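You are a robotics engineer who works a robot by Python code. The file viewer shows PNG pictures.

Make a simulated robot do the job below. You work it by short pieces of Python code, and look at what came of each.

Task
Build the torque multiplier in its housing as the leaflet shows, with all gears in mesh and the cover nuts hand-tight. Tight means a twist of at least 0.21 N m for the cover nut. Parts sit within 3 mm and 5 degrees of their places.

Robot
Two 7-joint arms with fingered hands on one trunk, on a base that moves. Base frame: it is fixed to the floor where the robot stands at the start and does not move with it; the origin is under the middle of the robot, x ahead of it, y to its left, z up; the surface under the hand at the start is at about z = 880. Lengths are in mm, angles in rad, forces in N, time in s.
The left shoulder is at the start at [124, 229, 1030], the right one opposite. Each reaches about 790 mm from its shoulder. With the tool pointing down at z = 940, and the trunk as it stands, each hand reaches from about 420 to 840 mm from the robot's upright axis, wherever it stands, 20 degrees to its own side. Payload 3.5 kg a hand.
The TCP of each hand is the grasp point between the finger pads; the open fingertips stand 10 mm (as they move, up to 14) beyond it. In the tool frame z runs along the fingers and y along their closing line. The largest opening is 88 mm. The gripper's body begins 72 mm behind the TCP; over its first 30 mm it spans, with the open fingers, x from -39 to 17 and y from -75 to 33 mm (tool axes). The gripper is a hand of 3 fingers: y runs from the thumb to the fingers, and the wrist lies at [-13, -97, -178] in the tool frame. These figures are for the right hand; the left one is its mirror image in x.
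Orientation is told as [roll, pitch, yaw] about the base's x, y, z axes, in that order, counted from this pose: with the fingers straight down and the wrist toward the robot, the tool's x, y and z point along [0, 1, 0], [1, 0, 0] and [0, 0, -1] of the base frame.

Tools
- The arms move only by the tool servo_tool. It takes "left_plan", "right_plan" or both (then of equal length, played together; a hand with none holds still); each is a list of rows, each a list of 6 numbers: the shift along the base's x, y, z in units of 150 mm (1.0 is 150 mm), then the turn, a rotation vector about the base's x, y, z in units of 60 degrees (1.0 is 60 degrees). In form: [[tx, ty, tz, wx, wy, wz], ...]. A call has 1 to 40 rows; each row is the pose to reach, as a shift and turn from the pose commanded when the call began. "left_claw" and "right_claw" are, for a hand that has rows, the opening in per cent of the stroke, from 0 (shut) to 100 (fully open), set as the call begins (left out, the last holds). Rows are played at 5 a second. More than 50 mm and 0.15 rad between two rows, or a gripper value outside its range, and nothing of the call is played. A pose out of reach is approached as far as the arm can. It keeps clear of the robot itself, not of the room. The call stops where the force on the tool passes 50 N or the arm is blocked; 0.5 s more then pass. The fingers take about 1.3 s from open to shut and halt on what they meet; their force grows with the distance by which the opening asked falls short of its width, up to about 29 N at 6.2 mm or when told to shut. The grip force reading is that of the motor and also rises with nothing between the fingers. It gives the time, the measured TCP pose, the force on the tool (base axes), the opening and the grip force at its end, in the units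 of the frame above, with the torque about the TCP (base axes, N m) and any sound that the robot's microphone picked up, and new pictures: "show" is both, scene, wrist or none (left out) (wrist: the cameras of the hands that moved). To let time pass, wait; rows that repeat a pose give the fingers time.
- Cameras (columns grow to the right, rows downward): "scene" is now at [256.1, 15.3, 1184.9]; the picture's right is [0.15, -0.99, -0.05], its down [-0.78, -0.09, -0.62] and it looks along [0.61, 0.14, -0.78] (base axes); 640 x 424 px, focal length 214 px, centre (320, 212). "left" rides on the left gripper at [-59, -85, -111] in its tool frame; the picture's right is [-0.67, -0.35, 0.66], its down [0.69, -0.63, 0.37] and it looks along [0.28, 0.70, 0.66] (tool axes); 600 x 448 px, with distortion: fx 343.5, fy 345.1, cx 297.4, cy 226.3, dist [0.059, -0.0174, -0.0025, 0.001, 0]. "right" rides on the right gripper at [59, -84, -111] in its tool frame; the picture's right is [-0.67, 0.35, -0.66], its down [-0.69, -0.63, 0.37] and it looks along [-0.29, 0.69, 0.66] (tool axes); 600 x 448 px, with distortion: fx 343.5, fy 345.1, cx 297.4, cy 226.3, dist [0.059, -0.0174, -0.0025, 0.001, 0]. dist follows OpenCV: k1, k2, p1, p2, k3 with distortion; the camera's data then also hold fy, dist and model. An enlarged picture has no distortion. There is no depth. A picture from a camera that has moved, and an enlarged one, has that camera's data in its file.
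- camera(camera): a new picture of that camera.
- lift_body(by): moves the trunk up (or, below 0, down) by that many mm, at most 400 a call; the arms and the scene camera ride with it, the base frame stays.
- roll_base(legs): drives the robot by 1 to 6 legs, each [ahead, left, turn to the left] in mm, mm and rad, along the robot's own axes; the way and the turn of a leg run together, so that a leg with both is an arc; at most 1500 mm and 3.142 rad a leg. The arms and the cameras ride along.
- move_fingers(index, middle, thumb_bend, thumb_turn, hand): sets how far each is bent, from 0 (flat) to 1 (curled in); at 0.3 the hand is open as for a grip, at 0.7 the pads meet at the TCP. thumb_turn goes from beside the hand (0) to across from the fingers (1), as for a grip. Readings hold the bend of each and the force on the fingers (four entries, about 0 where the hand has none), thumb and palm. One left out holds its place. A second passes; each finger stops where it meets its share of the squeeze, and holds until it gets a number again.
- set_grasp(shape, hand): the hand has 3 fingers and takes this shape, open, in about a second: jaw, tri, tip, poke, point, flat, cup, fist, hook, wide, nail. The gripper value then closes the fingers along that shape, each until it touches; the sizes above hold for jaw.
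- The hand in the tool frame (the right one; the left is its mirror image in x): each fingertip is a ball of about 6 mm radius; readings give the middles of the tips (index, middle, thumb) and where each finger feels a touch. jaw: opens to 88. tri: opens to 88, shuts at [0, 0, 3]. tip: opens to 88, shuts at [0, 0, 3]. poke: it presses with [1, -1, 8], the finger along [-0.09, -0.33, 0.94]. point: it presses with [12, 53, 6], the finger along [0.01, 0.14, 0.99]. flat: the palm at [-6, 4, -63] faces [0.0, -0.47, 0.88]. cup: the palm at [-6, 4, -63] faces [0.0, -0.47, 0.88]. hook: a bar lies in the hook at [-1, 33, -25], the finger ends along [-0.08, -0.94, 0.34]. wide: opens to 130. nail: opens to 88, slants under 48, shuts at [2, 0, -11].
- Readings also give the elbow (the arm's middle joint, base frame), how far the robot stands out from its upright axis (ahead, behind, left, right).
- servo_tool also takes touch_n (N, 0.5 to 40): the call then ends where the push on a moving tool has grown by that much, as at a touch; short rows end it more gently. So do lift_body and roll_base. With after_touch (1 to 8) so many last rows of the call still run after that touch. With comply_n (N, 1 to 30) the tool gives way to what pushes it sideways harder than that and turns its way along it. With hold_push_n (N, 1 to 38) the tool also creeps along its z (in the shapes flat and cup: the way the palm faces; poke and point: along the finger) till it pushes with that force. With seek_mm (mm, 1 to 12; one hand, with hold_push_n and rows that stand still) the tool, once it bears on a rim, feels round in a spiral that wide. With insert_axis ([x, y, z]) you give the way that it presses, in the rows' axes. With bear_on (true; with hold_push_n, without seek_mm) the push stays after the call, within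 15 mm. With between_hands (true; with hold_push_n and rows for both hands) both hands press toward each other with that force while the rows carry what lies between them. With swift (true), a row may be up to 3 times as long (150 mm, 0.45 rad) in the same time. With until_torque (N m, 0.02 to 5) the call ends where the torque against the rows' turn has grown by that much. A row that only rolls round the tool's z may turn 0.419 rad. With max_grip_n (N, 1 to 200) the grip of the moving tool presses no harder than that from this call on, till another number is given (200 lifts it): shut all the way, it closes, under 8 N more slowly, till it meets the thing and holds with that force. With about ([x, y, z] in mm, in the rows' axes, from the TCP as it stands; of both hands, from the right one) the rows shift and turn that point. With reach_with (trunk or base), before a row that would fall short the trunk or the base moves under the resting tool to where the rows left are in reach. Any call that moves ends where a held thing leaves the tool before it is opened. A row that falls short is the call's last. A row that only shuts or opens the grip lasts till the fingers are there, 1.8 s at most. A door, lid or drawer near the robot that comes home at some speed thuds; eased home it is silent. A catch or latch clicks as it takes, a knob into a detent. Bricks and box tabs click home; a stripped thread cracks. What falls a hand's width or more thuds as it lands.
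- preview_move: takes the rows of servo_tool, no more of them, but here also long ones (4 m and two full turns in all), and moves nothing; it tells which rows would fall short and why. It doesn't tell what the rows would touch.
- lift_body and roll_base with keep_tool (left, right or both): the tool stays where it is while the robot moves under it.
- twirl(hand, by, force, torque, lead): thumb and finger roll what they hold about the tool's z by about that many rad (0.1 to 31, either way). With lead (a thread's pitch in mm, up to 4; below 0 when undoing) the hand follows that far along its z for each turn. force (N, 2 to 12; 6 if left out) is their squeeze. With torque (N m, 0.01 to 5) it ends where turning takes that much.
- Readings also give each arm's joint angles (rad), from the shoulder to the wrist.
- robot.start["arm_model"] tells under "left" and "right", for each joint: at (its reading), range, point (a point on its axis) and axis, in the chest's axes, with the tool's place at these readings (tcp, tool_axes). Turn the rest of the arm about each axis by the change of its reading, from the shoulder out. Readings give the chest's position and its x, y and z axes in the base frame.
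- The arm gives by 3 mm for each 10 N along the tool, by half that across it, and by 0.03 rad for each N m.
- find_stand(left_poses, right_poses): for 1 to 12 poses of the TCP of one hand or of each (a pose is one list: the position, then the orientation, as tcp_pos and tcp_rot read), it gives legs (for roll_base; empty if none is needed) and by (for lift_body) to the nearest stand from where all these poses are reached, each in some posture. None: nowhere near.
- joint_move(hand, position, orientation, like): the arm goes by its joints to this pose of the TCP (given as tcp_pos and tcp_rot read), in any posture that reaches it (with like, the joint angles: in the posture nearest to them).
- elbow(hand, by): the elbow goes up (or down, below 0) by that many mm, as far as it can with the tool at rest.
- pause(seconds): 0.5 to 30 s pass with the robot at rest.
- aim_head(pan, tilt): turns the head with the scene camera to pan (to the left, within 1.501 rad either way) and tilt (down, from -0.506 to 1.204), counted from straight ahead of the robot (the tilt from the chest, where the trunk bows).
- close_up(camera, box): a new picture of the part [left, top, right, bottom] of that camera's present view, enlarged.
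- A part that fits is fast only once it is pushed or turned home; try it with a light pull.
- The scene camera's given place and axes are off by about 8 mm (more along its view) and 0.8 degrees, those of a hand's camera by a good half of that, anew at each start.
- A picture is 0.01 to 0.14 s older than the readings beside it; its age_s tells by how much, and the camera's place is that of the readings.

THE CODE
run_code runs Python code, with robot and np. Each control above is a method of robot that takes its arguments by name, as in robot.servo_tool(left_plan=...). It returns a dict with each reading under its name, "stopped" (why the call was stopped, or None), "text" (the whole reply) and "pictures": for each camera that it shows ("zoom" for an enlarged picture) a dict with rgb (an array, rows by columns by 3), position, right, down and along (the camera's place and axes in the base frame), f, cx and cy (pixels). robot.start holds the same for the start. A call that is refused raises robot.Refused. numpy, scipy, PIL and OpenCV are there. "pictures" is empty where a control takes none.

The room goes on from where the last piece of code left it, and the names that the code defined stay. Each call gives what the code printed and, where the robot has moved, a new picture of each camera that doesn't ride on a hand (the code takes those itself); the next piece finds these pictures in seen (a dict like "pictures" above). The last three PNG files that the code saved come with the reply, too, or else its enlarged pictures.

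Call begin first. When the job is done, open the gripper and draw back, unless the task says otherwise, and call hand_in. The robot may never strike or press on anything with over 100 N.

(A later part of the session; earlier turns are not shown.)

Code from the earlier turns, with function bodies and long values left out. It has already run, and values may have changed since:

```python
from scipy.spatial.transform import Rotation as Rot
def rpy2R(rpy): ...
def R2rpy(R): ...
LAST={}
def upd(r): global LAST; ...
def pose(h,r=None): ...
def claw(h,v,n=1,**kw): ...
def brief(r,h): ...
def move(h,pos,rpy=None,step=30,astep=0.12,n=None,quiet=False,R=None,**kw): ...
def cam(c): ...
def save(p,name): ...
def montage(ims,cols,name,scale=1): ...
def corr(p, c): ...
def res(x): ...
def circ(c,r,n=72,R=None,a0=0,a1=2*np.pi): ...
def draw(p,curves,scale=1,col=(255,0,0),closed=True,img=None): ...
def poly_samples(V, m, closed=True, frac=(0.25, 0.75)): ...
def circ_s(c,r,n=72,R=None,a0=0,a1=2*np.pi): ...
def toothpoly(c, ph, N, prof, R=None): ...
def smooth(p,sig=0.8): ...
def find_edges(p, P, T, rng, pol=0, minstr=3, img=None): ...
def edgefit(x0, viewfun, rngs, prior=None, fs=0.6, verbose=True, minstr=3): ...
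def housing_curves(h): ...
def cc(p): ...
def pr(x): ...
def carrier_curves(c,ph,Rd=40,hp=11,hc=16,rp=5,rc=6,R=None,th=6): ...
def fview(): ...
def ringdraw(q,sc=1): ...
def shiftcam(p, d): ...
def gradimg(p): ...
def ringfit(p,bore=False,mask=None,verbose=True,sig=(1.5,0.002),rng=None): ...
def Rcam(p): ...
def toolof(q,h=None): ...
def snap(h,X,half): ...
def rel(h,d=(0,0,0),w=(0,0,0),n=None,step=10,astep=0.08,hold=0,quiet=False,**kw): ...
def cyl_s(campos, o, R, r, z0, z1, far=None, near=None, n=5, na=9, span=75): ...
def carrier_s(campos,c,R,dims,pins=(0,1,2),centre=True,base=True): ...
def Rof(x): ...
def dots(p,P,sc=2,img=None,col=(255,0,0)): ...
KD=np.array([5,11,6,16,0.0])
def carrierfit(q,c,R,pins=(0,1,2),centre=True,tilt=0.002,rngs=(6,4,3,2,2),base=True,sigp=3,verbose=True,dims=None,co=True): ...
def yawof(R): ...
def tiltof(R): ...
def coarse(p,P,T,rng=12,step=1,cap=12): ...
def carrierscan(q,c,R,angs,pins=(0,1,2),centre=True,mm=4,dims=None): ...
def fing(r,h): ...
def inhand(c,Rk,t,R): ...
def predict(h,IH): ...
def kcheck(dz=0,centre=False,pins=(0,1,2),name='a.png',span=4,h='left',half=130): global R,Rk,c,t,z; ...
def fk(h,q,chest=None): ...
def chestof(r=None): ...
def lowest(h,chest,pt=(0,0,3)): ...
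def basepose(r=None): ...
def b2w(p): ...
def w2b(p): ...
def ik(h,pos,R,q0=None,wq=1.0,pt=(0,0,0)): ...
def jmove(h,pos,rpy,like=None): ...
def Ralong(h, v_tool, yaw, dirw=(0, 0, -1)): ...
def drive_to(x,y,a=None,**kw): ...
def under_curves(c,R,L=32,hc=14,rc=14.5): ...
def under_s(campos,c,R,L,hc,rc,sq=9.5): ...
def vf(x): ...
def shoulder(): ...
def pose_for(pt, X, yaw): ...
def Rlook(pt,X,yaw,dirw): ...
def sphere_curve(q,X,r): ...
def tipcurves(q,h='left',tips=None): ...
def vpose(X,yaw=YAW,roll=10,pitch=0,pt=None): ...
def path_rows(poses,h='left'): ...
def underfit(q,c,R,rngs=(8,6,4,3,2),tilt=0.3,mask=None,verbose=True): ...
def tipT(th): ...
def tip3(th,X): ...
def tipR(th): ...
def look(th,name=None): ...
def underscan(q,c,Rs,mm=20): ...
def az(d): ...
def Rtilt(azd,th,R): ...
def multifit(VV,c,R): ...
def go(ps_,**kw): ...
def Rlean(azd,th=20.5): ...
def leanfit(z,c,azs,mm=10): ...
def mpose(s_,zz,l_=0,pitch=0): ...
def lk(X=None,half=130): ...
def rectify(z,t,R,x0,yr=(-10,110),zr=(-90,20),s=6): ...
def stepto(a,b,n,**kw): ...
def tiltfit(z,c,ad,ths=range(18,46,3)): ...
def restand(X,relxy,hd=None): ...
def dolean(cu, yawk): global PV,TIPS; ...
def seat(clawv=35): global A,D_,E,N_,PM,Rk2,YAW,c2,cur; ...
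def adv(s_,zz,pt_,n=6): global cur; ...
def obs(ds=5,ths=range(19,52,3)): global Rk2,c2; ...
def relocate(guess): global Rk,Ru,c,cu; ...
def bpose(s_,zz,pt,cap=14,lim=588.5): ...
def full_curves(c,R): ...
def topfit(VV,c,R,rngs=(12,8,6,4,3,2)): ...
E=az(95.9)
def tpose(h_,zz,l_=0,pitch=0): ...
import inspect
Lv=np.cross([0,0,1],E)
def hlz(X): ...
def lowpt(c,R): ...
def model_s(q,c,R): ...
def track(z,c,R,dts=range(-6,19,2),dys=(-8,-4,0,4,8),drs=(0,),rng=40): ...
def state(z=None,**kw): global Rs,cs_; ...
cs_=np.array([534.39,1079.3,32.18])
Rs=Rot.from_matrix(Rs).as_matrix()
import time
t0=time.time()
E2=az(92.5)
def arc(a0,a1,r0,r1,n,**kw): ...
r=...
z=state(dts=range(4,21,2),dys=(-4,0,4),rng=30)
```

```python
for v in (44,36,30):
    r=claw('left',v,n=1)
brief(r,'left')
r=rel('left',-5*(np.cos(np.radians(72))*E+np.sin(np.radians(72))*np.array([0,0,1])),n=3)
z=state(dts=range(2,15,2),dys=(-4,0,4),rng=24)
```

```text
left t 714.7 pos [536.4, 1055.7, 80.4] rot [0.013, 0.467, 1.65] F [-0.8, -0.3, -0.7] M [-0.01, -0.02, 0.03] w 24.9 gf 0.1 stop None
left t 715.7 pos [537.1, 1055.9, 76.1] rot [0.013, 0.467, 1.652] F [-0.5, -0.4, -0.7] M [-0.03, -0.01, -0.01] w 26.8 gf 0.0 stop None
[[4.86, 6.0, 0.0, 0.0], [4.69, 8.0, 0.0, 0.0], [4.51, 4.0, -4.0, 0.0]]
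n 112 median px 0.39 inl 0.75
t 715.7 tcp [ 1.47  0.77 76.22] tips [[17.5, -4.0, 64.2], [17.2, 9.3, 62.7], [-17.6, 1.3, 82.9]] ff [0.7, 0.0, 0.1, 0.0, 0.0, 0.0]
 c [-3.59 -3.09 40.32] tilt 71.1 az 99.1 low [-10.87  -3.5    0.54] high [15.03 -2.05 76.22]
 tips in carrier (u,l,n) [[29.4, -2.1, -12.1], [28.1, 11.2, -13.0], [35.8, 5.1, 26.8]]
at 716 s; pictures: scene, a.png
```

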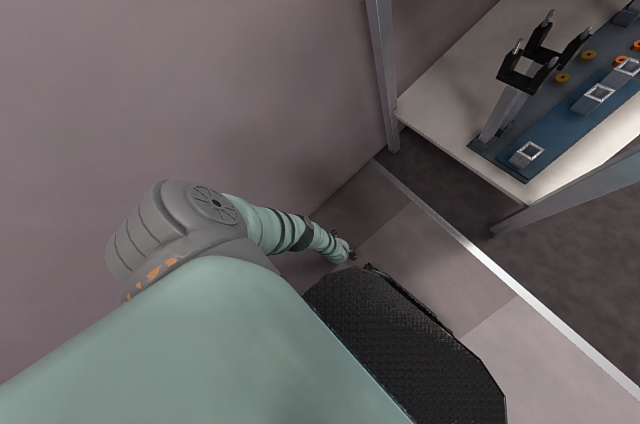

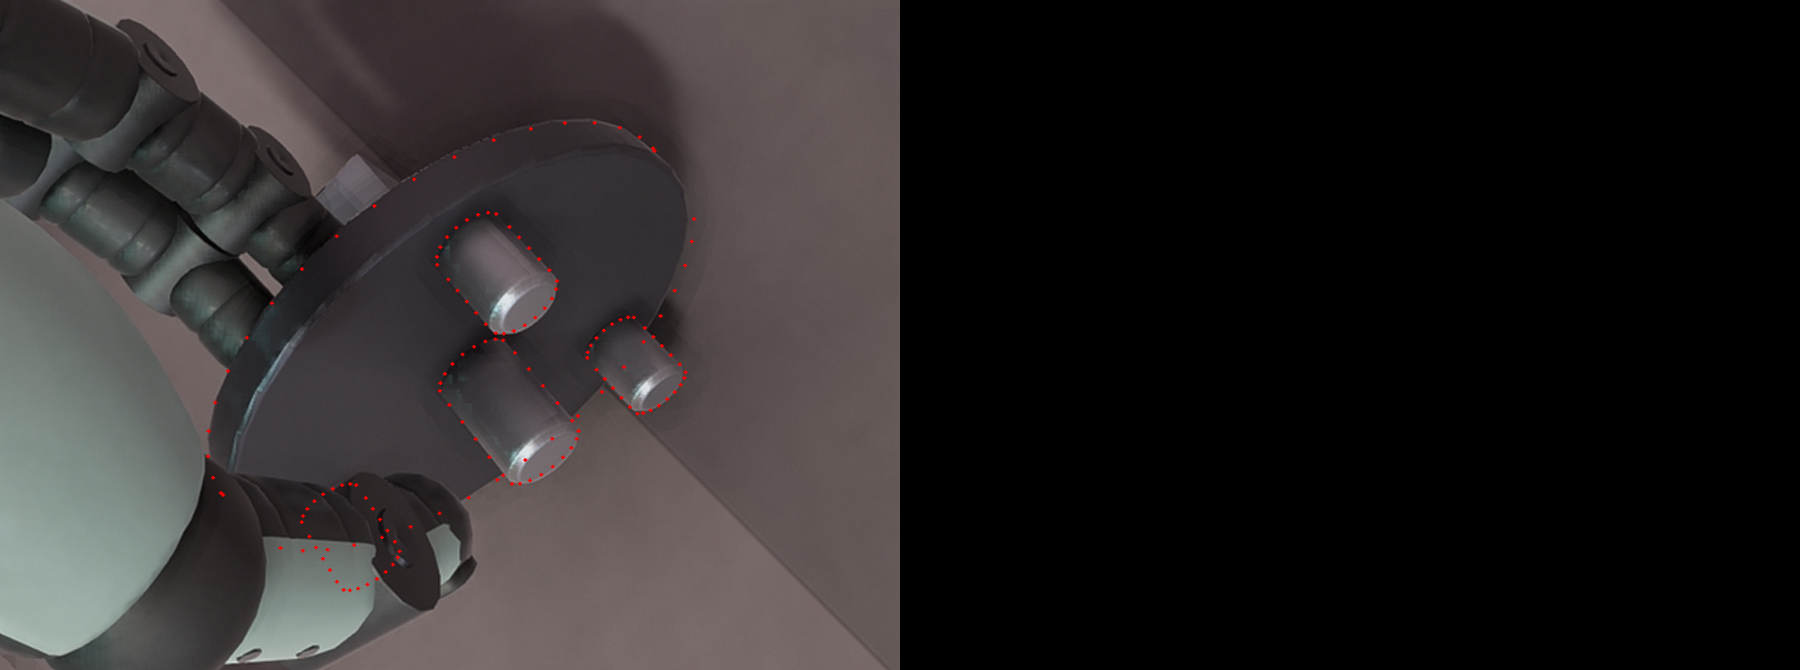

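```python
r=rel('left',-5*(np.cos(np.radians(72))*E+np.sin(np.radians(72))*np.array([0,0,1])),n=3)
for v in (22,16):
    r=claw('left',v,n=1)
brief(r,'left')
z=state(dts=range(0,11,2),dys=(-4,0,4),rng=20)
```

```text
left t 716.7 pos [537.5, 1054.2, 72.7] rot [0.013, 0.467, 1.652] F [-0.3, 0.8, -0.5] M [0.01, 0.01, 0.02] w 25.9 gf 0.1 stop None
left t 718.6 pos [537.5, 1054.3, 72.7] rot [0.011, 0.468, 1.65] F [-0.2, -0.3, 0.6] M [0.02, -0.03, -0.03] w 15.9 gf 0.1 stop None
[[5.13, 6.0, 0.0, 0.0], [4.99, 4.0, 4.0, 0.0], [4.98, 4.0, 0.0, 0.0]]
n 116 median px 0.53 inl 0.71
t 718.6 tcp [ 0.03  0.71 73.06] tips [[10.1, -4.4, 64.2], [10.1, 9.3, 63.8], [-11.1, 0.9, 76.1]] ff [0.5, 0.1, 0.0, 0.0, 0.0, 0.0]
 c [-7.99 -3.44 42.49] tilt 77.6 az 100.5 low [-10.71  -3.66   2.14] high [ 6.42 -2.29 80.27]
 tips in carrier (u,l,n) [[25.1, -2.4, -12.9], [24.9, 11.3, -14.1], [32.2, 4.6, 9.9]]
at 719 s; pictures: scene, a.png
```

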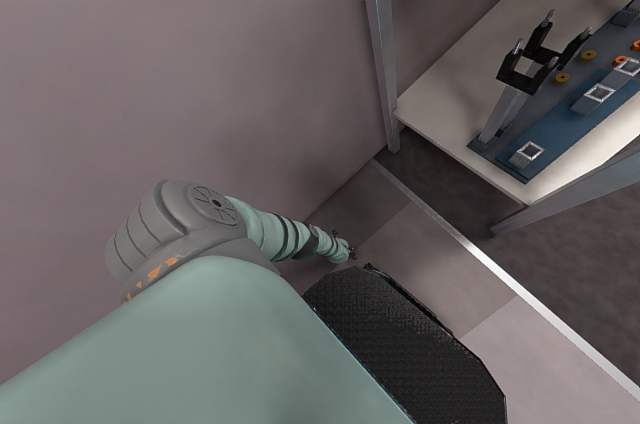

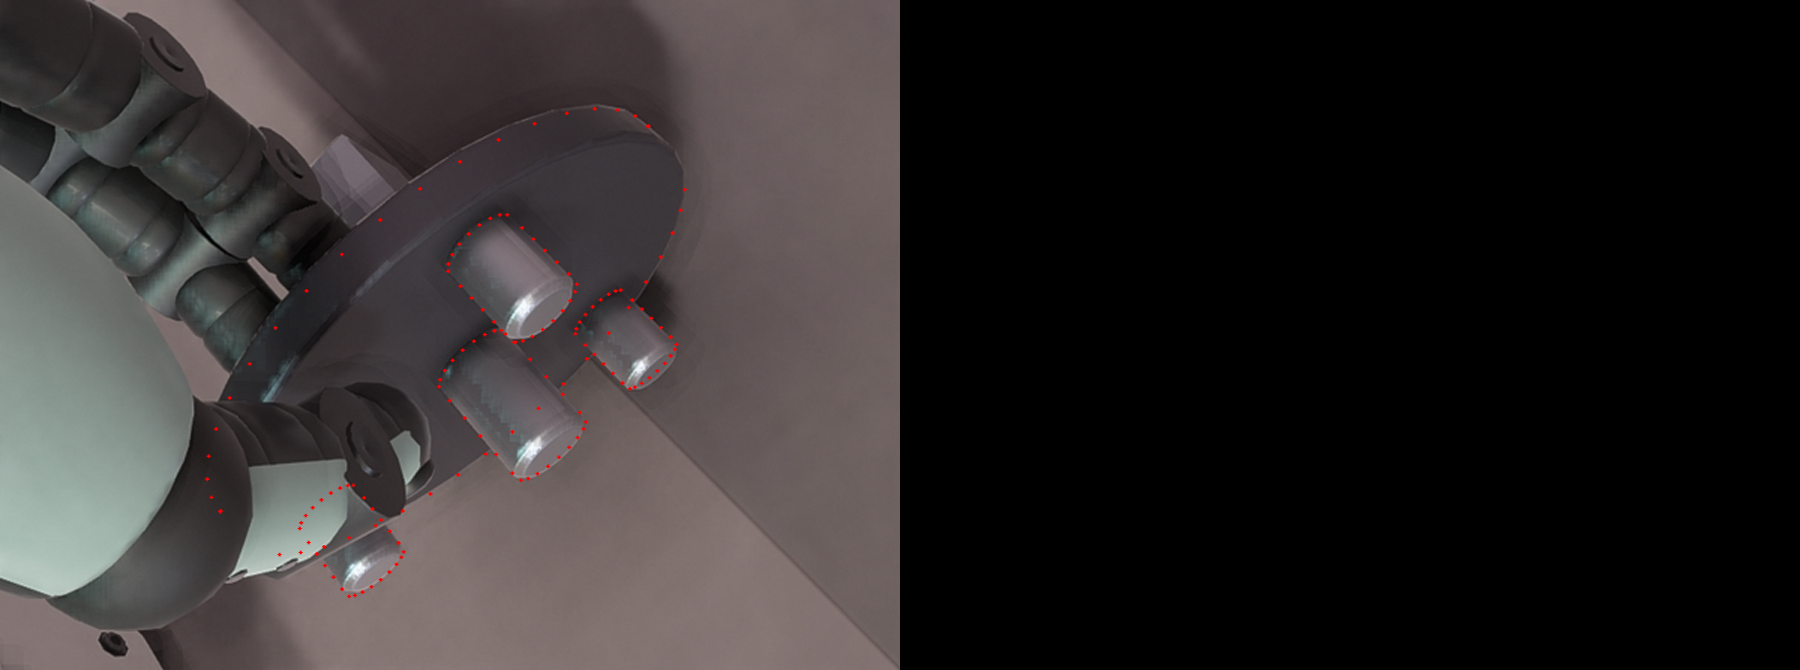

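```python
def rel_inhand(z):
    t,R=toolof(z['full']); return R.T@(cs_-t),R.T@Rs
r=claw('left',0,n=3,max_grip_n=16);brief(r,'left');fing(r,'left')
r=rel('left',[0,0,15],w=-np.radians(0)*Lv,n=4);fing(r,'left')
z=snap('left',cs_+[0,0,15],130)
save(z,'b.png') if False else None
montage([z['rgb'],z['full']['rgb']],2,'b.png')
print(r['left_mean force'] if 'left_mean force' in r else r['left_force'])
```

```text
left t 719.9 pos [537.4, 1053.8, 72.5] rot [0.014, 0.469, 1.65] F [1.1, 0.1, -0.1] M [0.06, 0.04, 0.03] w 5.6 gf 16.0 stop None
  tips [[-4.8, 12.4, 3.3], [9.5, 9.0, 3.5], [-1.2, -4.4, 2.4]] ff [8.2, 6.0, 0.0, 0.0, 12.7, 0.0] touch [[-5.5, 8.8, 3.5], [8.9, 5.9, 4.4], [-0.3, 0.0, 0.8]]
left t 721.1 pos [536.9, 1053.4, 86.0] rot [0.011, 0.467, 1.65] F [0.3, -0.2, -4.2] M [0.0, 0.01, 0.0] w 4.6 gf 16.2 stop None
  tips [[-4.8, 12.4, 3.3], [9.5, 9.0, 3.5], [-1.2, -4.4, 2.4]] ff [8.3, 6.1, 0.0, 0.1, 13.0, 0.1] touch [[-6.3, 9.3, 3.3], [7.9, 6.2, 4.1], [0.6, 0.1, 0.9]]
[0.3, -0.2, -4.2]
at 721 s; pictures: scene, b.png
```

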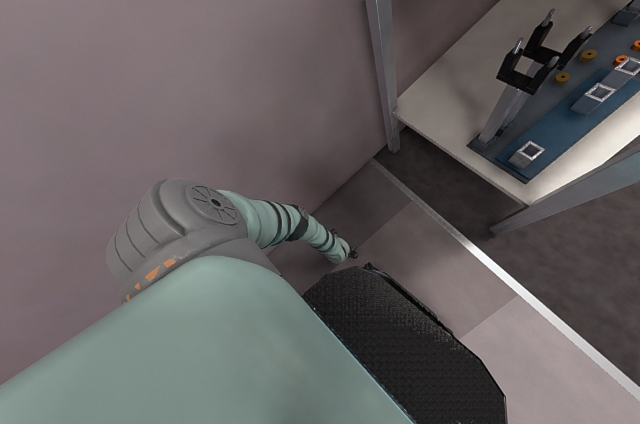

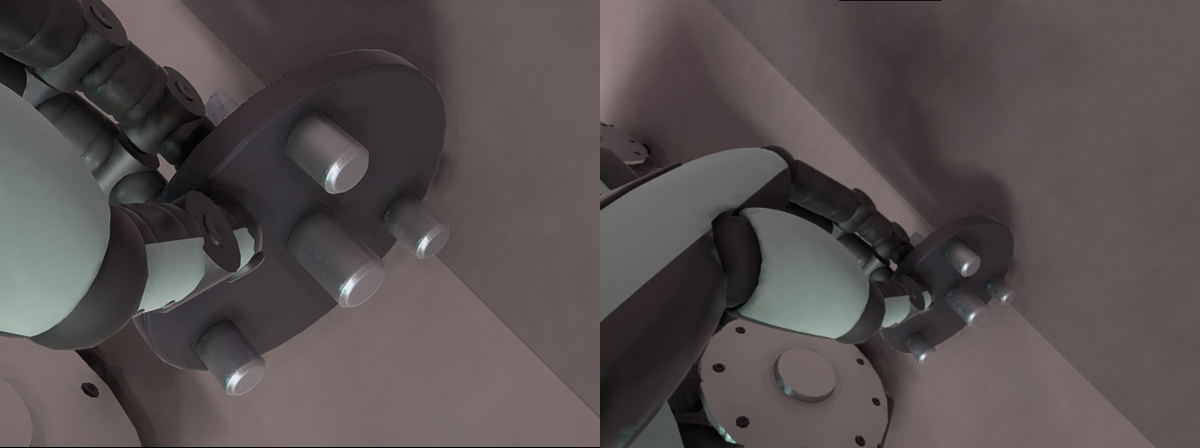

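```python
z0=z
r=upd(robot.pause(seconds=10));brief(r,'left');fing(r,'left')
z1=snap('left',cs_+[0,0,15],130)
c0,R0=track(z0,cs_+[0,0,13],Rs,dts=range(-16,1,2),dys=(-12,-8,-4,0,4),rng=40)
c1,R1=topfit([z1],c0,R0)
for zz,c,R in((z0,c0,R0),(z1,c1,R1)):
    t,Rt=toolof(zz['full']);print('in hand c',Rt.T@(c-t),'n',Rt.T@R[:,2],'x',Rt.T@R[:,0], 'low',lowpt(c,R)[0][2])
cs_,Rs=c1,R1
```

```text
left t 731.1 pos [536.8, 1053.4, 85.9] rot [0.014, 0.465, 1.649] F [-1.1, 0.5, -4.4] M [0.0, 0.02, -0.02] w 4.6 gf 16.4 stop None
  tips [[-4.9, 9.8, 3.2], [9.5, 8.3, 2.6], [-0.7, -5.4, 2.0]] ff [6.9, 6.5, 0.1, 0.0, 12.1, 0.0] touch [[-5.3, 6.4, 3.3], [7.6, 5.2, 4.6], [0.0, 0.0, 1.5]]
[[3.89, -6.0, 4.0, 0.0], [3.61, -8.0, -8.0, 0.0], [3.55, -4.0, 4.0, 0.0]]
n 106 median px 0.67 inl 0.70
n 132 median px 0.43 inl 0.77
in hand c [-2.8   5.1  34.16] n [-0.16 -0.98  0.13] x [-0.57 -0.01 -0.82] low 15.278336761880098
in hand c [-4.29  3.44 31.8 ] n [-0.16 -0.98  0.15] x [-0.6  -0.03 -0.8 ] low 17.88664544331054
at 731 s; pictures: scene, a.png
```

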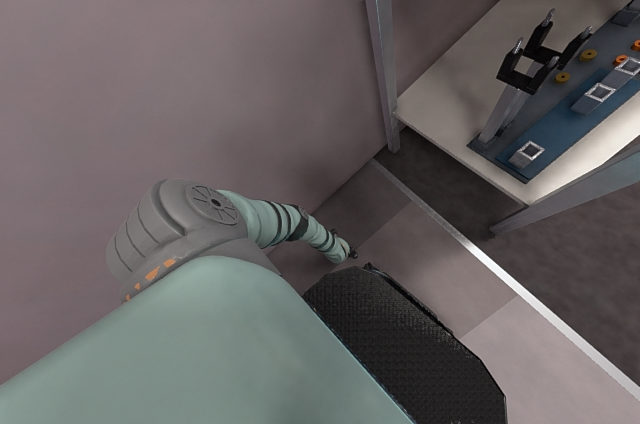

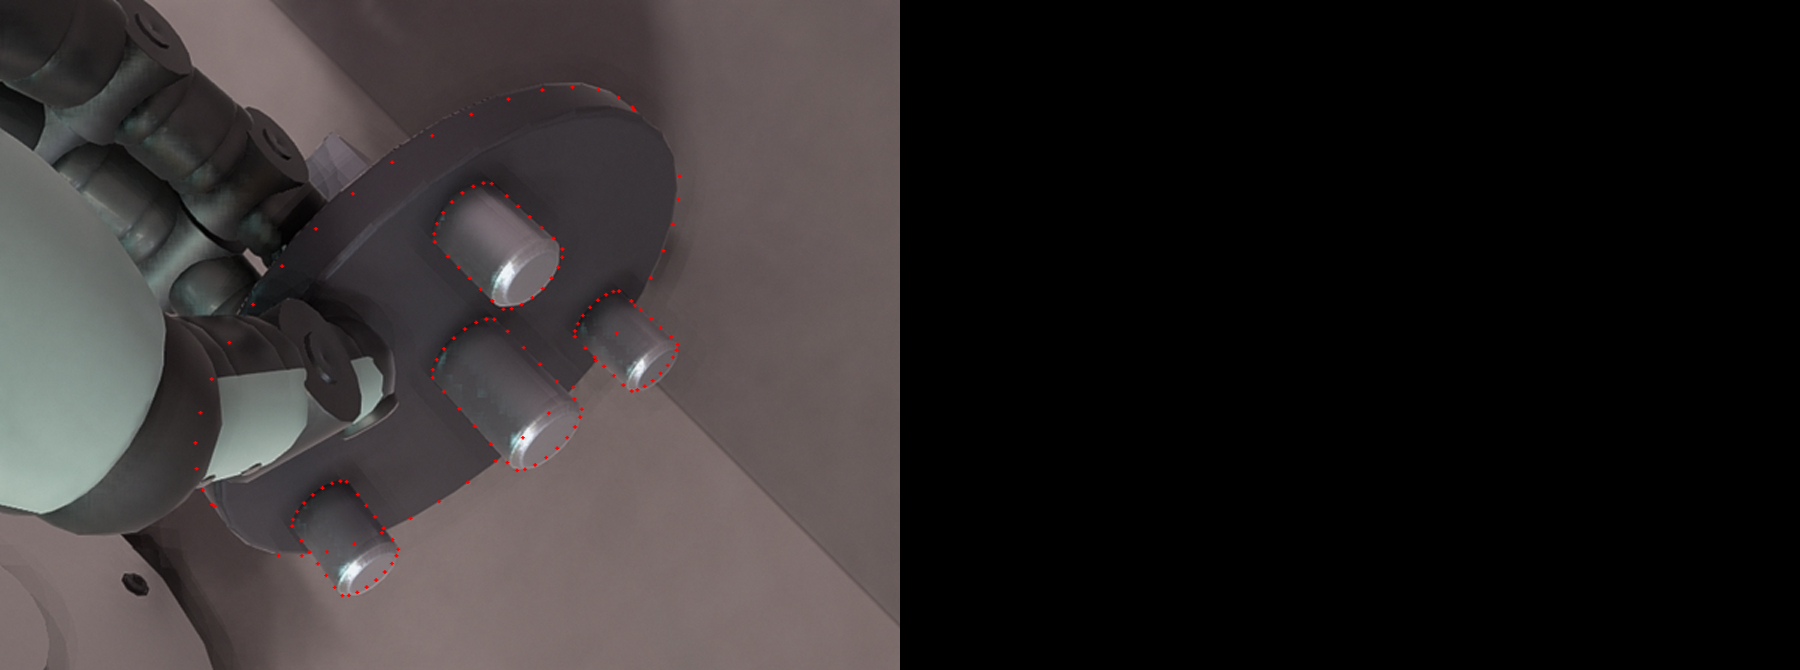

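```python
c0,R0=topfit([z0],c1,R1)
r=upd(robot.pause(seconds=15));brief(r,'left');fing(r,'left')
z2=snap('left',cs_,130)
c2,R2=topfit([z2],c1,R1)
for zz,c,R in((z0,c0,R0),(z1,c1,R1),(z2,c2,R2)):
    t,Rt=toolof(zz['full']);print('in hand c',Rt.T@(c-t),'n',Rt.T@R[:,2],'x',Rt.T@R[:,0], 'low',lowpt(c,R)[0][2])
cs_,Rs=c2,R2
montage([a['full']['rgb'][190:390,230:450] for a in (z0,z1,z2)],3,'b.png',scale=2.5)
```

```text
n 132 median px 0.47 inl 0.73
left t 746.1 pos [536.8, 1053.4, 85.9] rot [0.014, 0.465, 1.649] F [-0.5, -0.2, -4.3] M [0.03, -0.02, 0.05] w 4.8 gf 16.2 stop None
  tips [[-5.0, 8.2, 1.7], [10.3, 9.4, 2.4], [-0.3, -6.1, 2.3]] ff [7.1, 6.2, 0.0, 0.1, 12.0, 0.0] touch [[-6.1, 6.5, 3.2], [10.8, 4.8, 4.1], [1.0, -1.9, 2.0]]
n 82 median px 0.69 inl 0.60
in hand c [-4.26  4.3  31.91] n [-0.2  -0.97  0.13] x [-0.6   0.01 -0.8 ] low 17.535168258416448
in hand c [-4.29  3.44 31.8 ] n [-0.16 -0.98  0.15] x [-0.6  -0.03 -0.8 ] low 17.88664544331054
in hand c [-2.48  5.61 35.34] n [-0.13 -0.99  0.12] x [-0.59 -0.02 -0.81] low 14.02956774366043
at 746 s; pictures: scene, a.png, b.png
```

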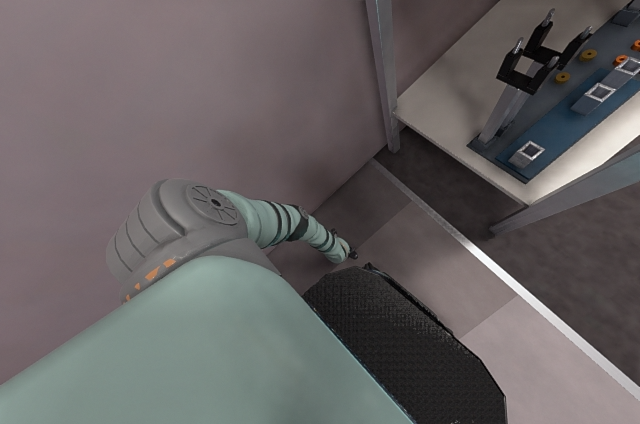

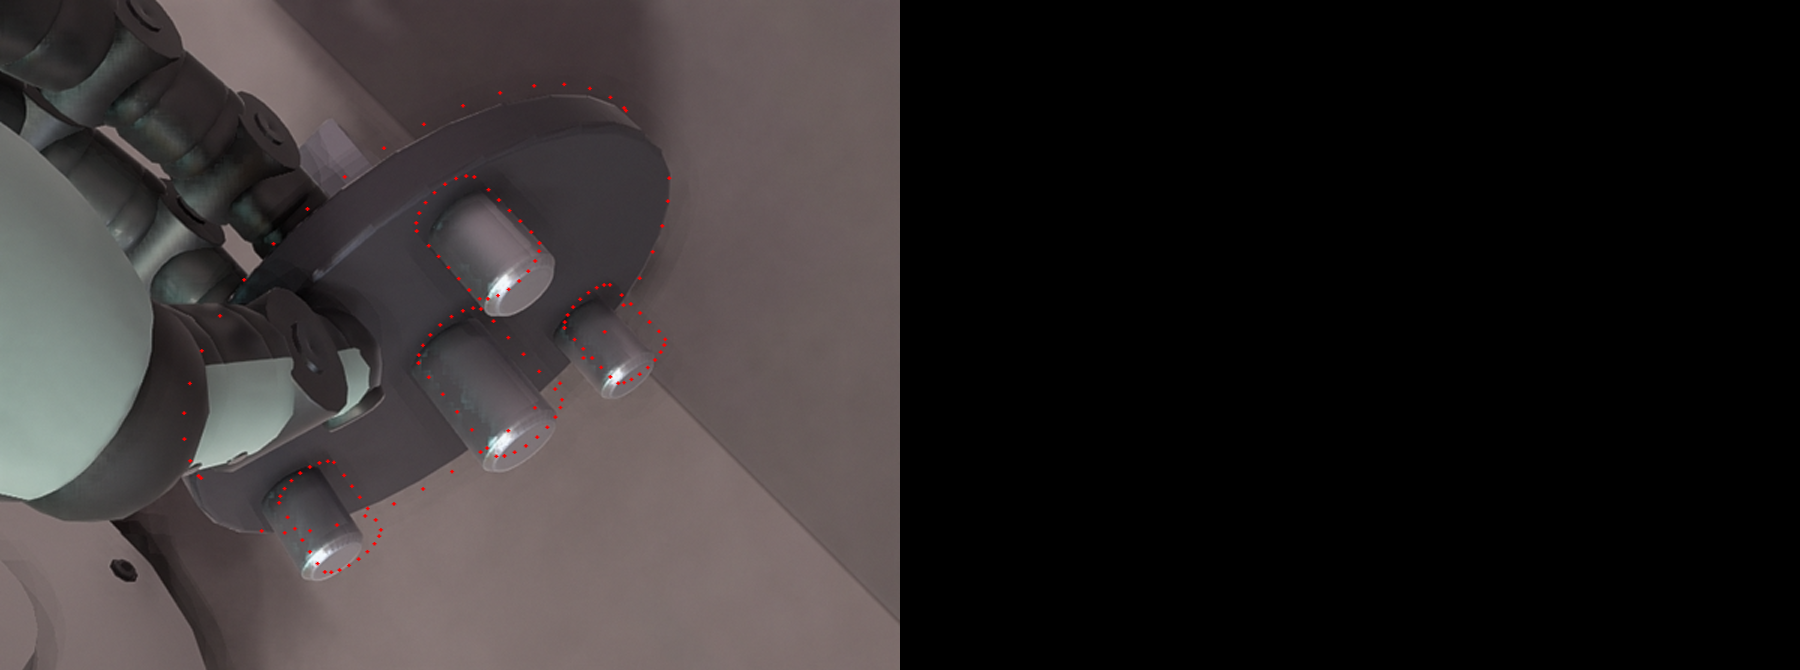

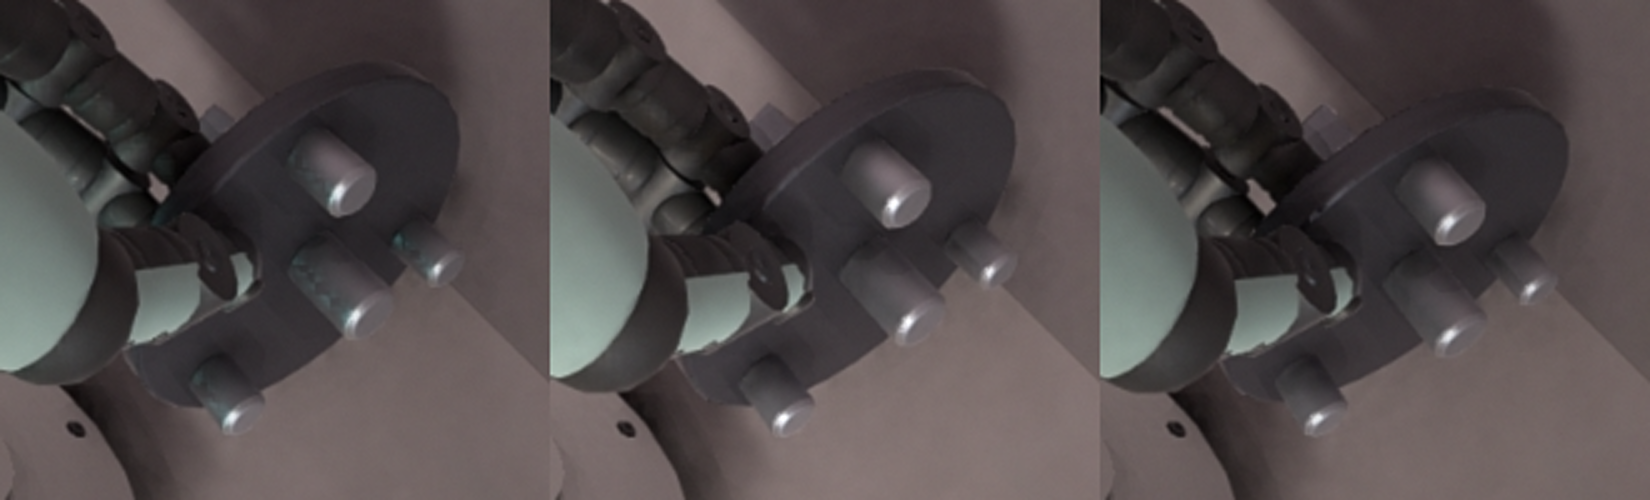

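```python
def track2(z,c,R,ang=(-6,-3,0,3,6),rng=20,ang3=(0,)):
    best=[]
    for a in ang:
        for b in ang:
          for g in ang3:
            R1=R@Rot.from_rotvec(np.radians([a,b,g])).as_matrix()
            P,T=model_s(z,c,R1)
            d,s=coarse(z,P,T,rng,2)
            best.append((s,a,b,g,c+d,R1))
    best.sort(key=lambda a:-a[0])
    print([np.round(b[:4],2).tolist() for b in best[:3]])
    return topfit([z],best[0][4],best[0][5],rngs=(8,6,4,3,2))
c2,R2=track2(z2,c1,R1)
for zz,c,R in((z0,c0,R0),(z1,c1,R1),(z2,c2,R2)):
    t,Rt=toolof(zz['full']);print('in hand c',Rt.T@(c-t),'n',Rt.T@R[:,2],'x',Rt.T@R[:,0], 'low',lowpt(c,R)[0][2])
cs_,Rs=c2,R2
```

```text
[[5.25, -3.0, -3.0, 0.0], [4.18, -3.0, -6.0, 0.0], [3.99, -3.0, 0.0, 0.0]]
n 130 median px 0.47 inl 0.75
in hand c [-4.26  4.3  31.91] n [-0.2  -0.97  0.13] x [-0.6   0.01 -0.8 ] low 17.535168258416448
in hand c [-4.29  3.44 31.8 ] n [-0.16 -0.98  0.15] x [-0.6  -0.03 -0.8 ] low 17.88664544331054
in hand c [-2.06  3.   32.49] n [-0.09 -0.98  0.17] x [-0.64 -0.08 -0.77] low 17.39040553130198
at 746 s; pictures: a.png
```

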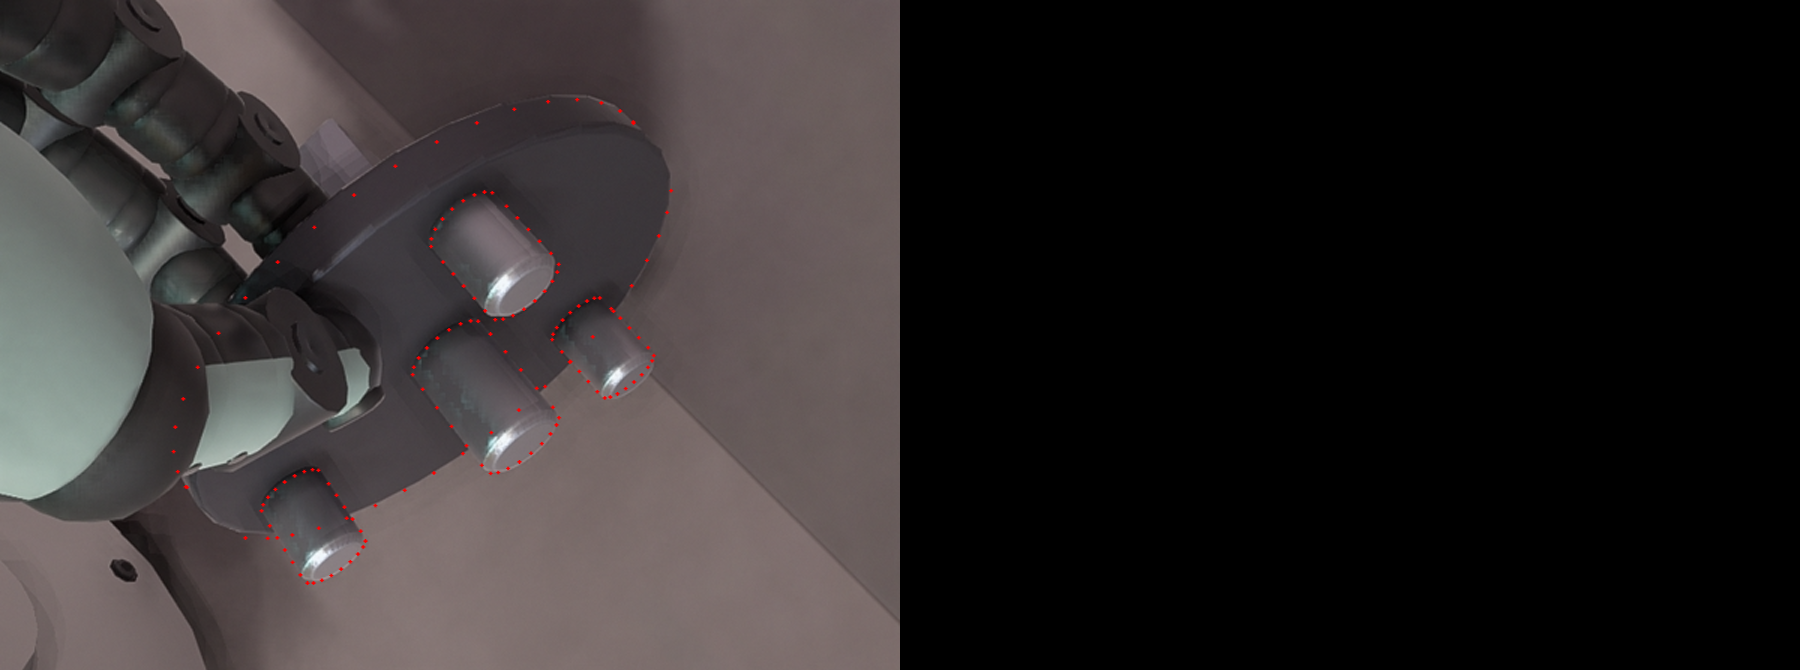

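```python
hd=LAST['robot x, y, heading'][2]
print(w2b(pose('left')[0]),w2b(pose('right')[0]))
def relpose(x,y,z,rpy):
    hd=LAST['robot x, y, heading'][2]
    return b2w([x,y,z]),rpy2R([rpy[0],rpy[1],rpy[2]+hd])
way=[relpose(215,290,200,[0,0.35,2.8]),relpose(330,300,400,[0,0.2,2.3]),relpose(440,260,700,[0,0.2,1.57])]
rows=path_rows(way,'left')
print(len(rows))
print(robot.preview_move(left_plan=rows)['text'])
```

```text
[191.87 277.65  85.9 ] [ 522.73 -287.54  906.1 ]
17
every row is in reach
left fingertips at the last pose, as now bent (base frame): [[608.0, 811.0, 698.0], [603.0, 825.0, 697.0], [592.0, 811.0, 701.0]]
at 746 s; pictures: scene
```

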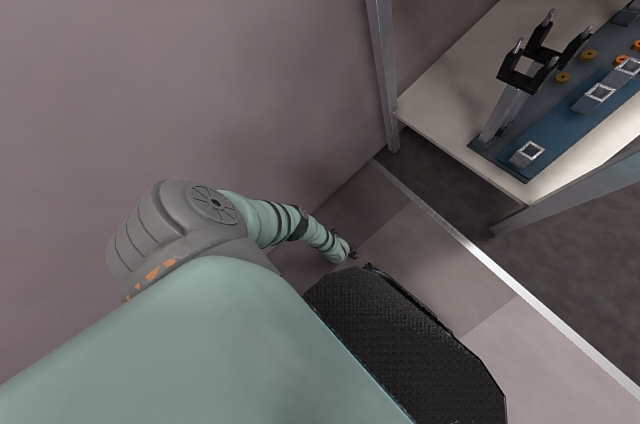

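```python
def held(h='left',show=True,name='a.png'):
    global CH,RH
    t,Rt=pose(h)
    z=snap(h,t+Rt@CH,130)
    t,Rt=toolof(z['full'])
    c,R=track2(z,t+Rt@CH,Rt@RH,ang=(-5,0,5),rng=24,ang3=(-6,0,6))
    CH,RH=Rt.T@(c-t),Rt.T@R
    print('t',LAST['clock'],'in hand c',CH,'n',RH[:,2],'x',RH[:,0]);return z
t,Rt=toolof(z2['full']);CH,RH=Rt.T@(cs_-t),Rt.T@Rs
r=move('left',way[0][0],R=rpy2R([0,0.25,2.8+hd]),step=25,astep=0.05)
r=upd(robot.roll_base(legs=[[0,-350,0]]));brief(r,'left');fing(r,'left');print(r['robot x, y, heading'])
z=held()
```

```text
left t 747.6 pos [556.2, 1035.5, 201.5] rot [-0.001, 0.248, 1.543] F [1.0, -0.5, -3.2] M [-0.01, 0.01, -0.02] w 4.9 gf 15.4 stop None
left t 749.7 pos [219.9, 923.7, 201.6] rot [-0.003, 0.248, 1.543] F [0.2, 0.1, -4.6] M [0.02, -0.01, 0.0] w 3.6 gf 15.5 stop None
  tips [[-4.7, 9.1, 1.9], [10.5, 8.5, 2.6], [0.6, -6.2, 3.2]] ff [6.9, 6.4, 0.0, 0.0, 12.6, 0.0] touch [[-5.3, 5.2, 2.2], [9.0, 3.4, 4.7], [1.1, -2.2, 2.4]]
[-121.9, 1038.6, -1.25]
[[2.82, 0.0, 5.0, 6.0], [2.74, 0.0, 5.0, 0.0], [2.69, 5.0, 5.0, 0.0]]
n 50 median px 0.34 inl 0.82
t 749.7 in hand c [-1.11  1.67 32.97] n [-0.15 -0.99  0.09] x [-0.47 -0.01 -0.88]
at 750 s; pictures: scene, a.png
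```

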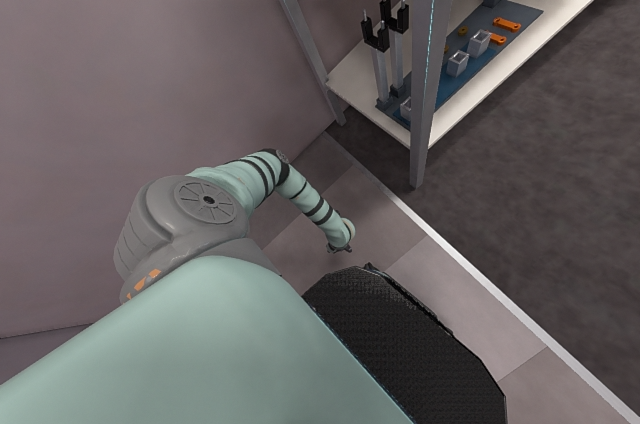

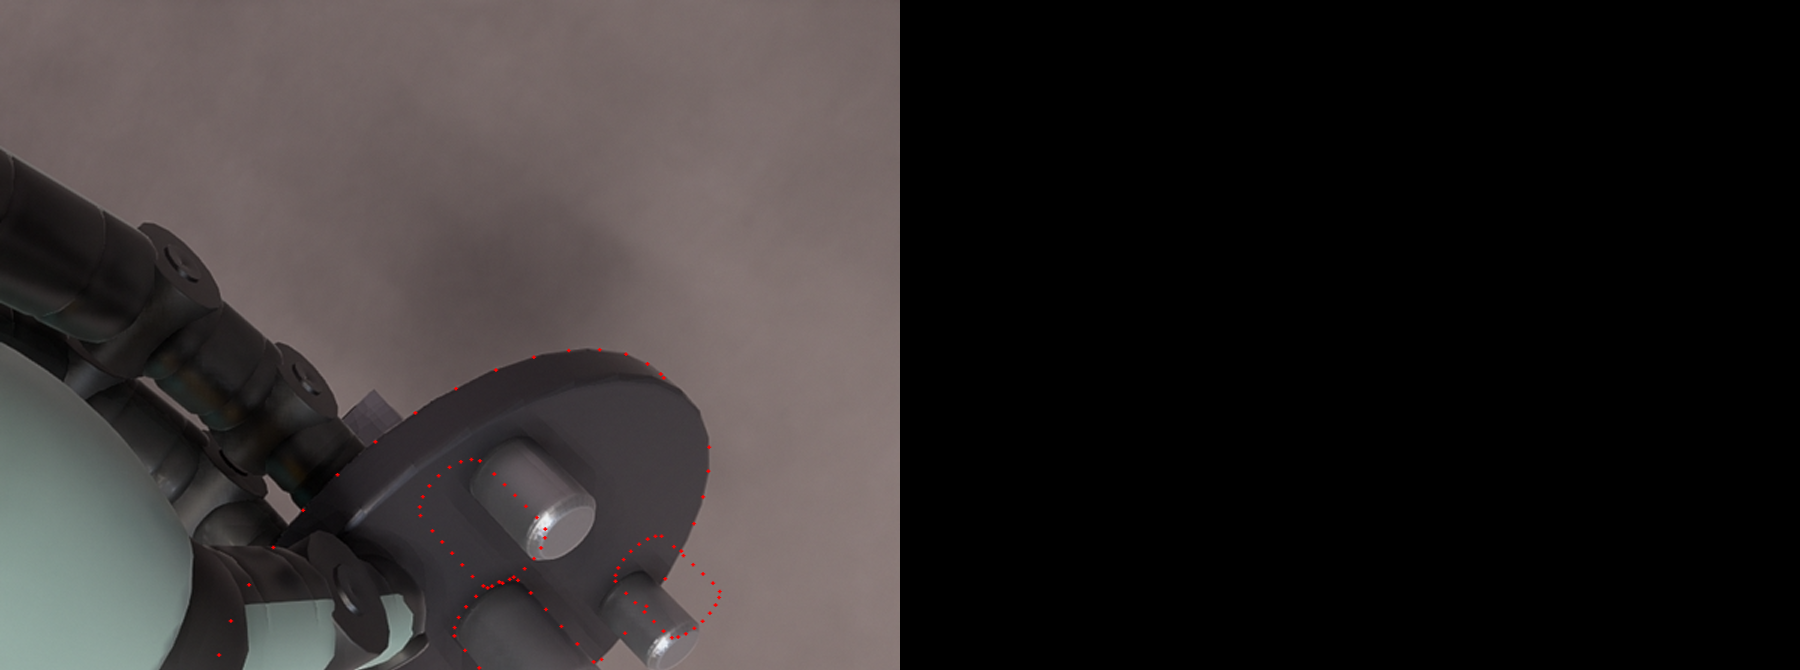

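```python
print(toolof(z['full']),pose('left'),z['full'].get('age_s'))
r=upd(robot.pause(seconds=0.5));brief(r,'left');print(r['robot x, y, heading'])
t,Rt=toolof(z2['full']);CH,RH=Rt.T@(cs_-t),Rt.T@Rs
z=held()
```

```text
(array([219.46, 924.53, 201.91]), array([[-1.  ,  0.03, -0.  ],
       [ 0.03,  0.97, -0.25],
       [-0.  , -0.25, -0.97]])) (array([219.9, 923.7, 201.6]), array([[-0.4 , -0.01,  0.92],
       [ 0.75, -0.59,  0.31],
       [ 0.53,  0.81,  0.24]])) 0.108
left t 750.2 pos [220.3, 924.2, 199.7] rot [-0.001, 0.248, 1.545] F [0.4, -0.3, -4.3] M [-0.01, -0.01, 0.01] w 3.6 gf 16.1 stop None
[-121.4, 1038.8, -1.25]
[[3.25, 0.0, 5.0, 0.0], [2.83, 0.0, 5.0, 6.0], [2.79, 5.0, 5.0, 0.0]]
n 86 median px 0.54 inl 0.72
t 750.2 in hand c [-1.74  0.66 32.29] n [-0.15 -0.98  0.11] x [-0.65  0.02 -0.76]
at 750 s; pictures: scene, a.png
```

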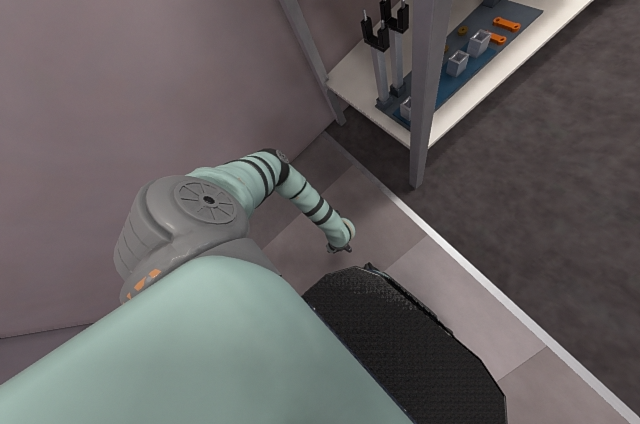

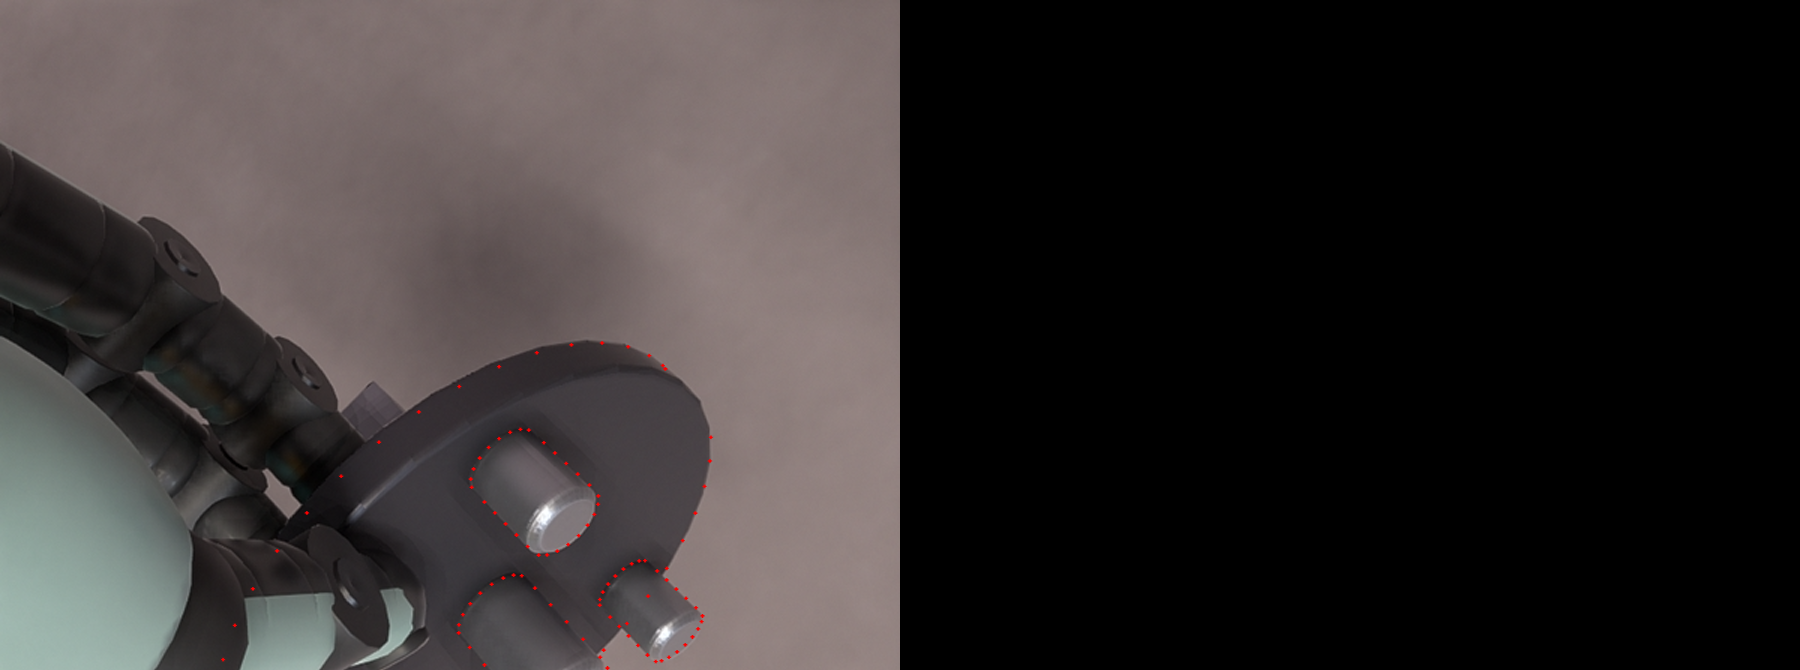

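```python
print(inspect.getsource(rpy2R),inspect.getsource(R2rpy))
R0=np.array([[0,1,0],[1,0,0],[0,0,-1.]])
print(pose('left'))
import types
used=set()
def names(co):
    s=set(co.co_names)
    for k in co.co_consts:
        if isinstance(k,types.CodeType): s|=names(k)
    return s
G=globals()
for k,v in list(G.items()):
    if isinstance(v,types.FunctionType) and v.__globals__ is G:
        for nme in names(v.__code__):
            if nme in G and not callable(G[nme]) and not isinstance(G[nme],types.ModuleType): used.add((nme,k))
from collections import defaultdict
dd=defaultdict(list)
for a,b in used: dd[a].append(b)
print(dict(dd))
```

```text
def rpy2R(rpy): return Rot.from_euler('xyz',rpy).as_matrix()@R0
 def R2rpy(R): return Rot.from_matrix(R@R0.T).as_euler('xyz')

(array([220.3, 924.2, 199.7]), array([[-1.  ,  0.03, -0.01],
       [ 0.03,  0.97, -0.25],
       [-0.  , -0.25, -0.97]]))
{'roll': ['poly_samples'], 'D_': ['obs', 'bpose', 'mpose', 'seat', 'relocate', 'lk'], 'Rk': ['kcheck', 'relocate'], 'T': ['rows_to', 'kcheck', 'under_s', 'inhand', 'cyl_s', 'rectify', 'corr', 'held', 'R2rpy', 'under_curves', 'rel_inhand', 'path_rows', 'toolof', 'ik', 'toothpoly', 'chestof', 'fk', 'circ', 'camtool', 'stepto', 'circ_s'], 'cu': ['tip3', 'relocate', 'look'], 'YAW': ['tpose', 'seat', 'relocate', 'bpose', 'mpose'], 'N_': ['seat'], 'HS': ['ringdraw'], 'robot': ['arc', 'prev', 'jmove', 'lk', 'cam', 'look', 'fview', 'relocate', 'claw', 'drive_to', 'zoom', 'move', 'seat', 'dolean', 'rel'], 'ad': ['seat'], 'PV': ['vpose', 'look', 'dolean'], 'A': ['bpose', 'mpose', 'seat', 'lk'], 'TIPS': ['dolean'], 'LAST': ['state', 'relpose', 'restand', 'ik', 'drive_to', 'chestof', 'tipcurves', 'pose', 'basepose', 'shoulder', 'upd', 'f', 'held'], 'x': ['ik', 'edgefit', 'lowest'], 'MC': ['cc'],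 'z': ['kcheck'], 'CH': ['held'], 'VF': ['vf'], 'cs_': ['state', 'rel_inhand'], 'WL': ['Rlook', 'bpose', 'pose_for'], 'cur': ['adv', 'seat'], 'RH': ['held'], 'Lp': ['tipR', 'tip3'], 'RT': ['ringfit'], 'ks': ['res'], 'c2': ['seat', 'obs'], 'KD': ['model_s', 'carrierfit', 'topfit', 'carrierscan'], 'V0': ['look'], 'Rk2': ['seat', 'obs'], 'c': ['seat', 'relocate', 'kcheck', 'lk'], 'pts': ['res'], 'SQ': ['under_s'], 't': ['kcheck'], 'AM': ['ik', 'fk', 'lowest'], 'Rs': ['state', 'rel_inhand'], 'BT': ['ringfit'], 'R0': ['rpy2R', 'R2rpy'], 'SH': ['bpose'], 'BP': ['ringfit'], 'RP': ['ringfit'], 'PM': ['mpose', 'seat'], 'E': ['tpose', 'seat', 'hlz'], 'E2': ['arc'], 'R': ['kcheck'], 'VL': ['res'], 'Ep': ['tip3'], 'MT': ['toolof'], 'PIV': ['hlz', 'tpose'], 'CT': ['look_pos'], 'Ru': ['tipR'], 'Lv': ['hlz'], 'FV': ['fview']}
at 750 s; pictures: none, as the robot has not moved
```

```python
way=[relpose(330,300,400,[0,0.2,2.3]),relpose(440,260,760,[0,0.2,1.57])]
rows=[]
def path_rows2(poses,h,step=30,astep=0.1):
    p0,Rc=pose(h);rows=[];pp,Rp=p0,Rc
    for pos,R in poses:
        pos=np.array(pos,float)
        w=Rot.from_matrix(R@Rp.T).as_rotvec();n=int(max(1,np.ceil(np.linalg.norm(pos-pp)/step),np.ceil(np.linalg.norm(w)/astep)))
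        for i in range(1,n+1):
            pi=pp+(pos-pp)*i/n;Ri=Rot.from_rotvec(w*i/n).as_matrix()@Rp
            rows.append(list(np.r_[(pi-p0)/150,Rot.from_matrix(Ri@Rc.T).as_rotvec()/(np.pi/3)]))
        pp,Rp=pos,R
    return rows
rows=path_rows2(way,'left')
print(len(rows),robot.preview_move(left_plan=rows)['text'])
r=upd(robot.servo_tool(left_plan=rows));brief(r,'left');fing(r,'left');print(r['left_joint angles'],r['left_elbow'])
if r['left_force'][2]<-2.5 and not r['stopped']:
    r=upd(robot.lift_body(by=285));brief(r,'left');fing(r,'left');print(r['chest position'],r['trunk travel left (down, up)'],r['right_tcp_pos'],r['left_joint angles'],r['left_elbow'])
z=held()
```

```text
21 left hand would fall short: row 15, 16, 17, 18, 19, 20 (row 15: joint 3, 4 at its end (1 is at the shoulder); short by 20.0 mm and 0.035 rad; another posture of the arm reaches the last pose; with reach_with the robot looks for a place from which the rows are in reach)
left fingertips at the last pose, as now bent (base frame): [[275.0, 702.0, 757.0], [268.0, 715.0, 757.0], [258.0, 701.0, 760.0]]
left t 754.1 pos [267.1, 762.0, 576.1] rot [0.006, 0.199, 0.7] F [-1.2, 0.1, -4.4] M [-0.02, -0.05, 0.0] w 3.7 gf 15.6 stop None
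  tips [[-4.7, 9.1, 1.9], [10.5, 8.5, 2.6], [-0.5, -5.3, 2.0]] ff [6.9, 6.5, 0.0, 0.0, 12.8, 0.1] touch [[-5.1, 6.0, 2.1], [9.3, 3.7, 3.1], [1.5, -2.2, 1.5]]
[2.485, 1.213, -2.557, 2.512, 1.731, -1.332, -2.327] [394.0, 773.9, 989.5]
left t 758.3 pos [266.5, 762.1, 859.2] rot [0.005, 0.196, 0.694] F [-0.8, -0.3, -3.9] M [-0.06, -0.01, -0.01] w 4.9 gf 15.7 stop None
  tips [[-5.3, 10.0, 2.4], [10.5, 8.5, 2.6], [1.0, -4.5, 1.4]] ff [6.7, 6.9, 0.0, 0.0, 13.0, 0.0] touch [[-4.7, 6.2, 1.9], [8.9, 4.4, 2.7], [0.9, -1.2, 2.5]]
[-123.4, 1040.8, 1212.5] [-285.0, 170.0] [-231.2, 452.4, 1190.7] [1.672, 0.977, -2.173, 1.93, 1.899, -1.393, -2.702] [346.8, 868.0, 1265.4]
[[5.45, -5.0, 0.0, 0.0], [4.95, 0.0, -5.0, 0.0], [4.66, -5.0, 5.0, 0.0]]
n 133 median px 0.53 inl 0.72
t 758.3 in hand c [-0.73 -0.84 33.76] n [-0.12 -0.99  0.04] x [-0.66  0.05 -0.75]
at 758 s; pictures: scene, a.png
```

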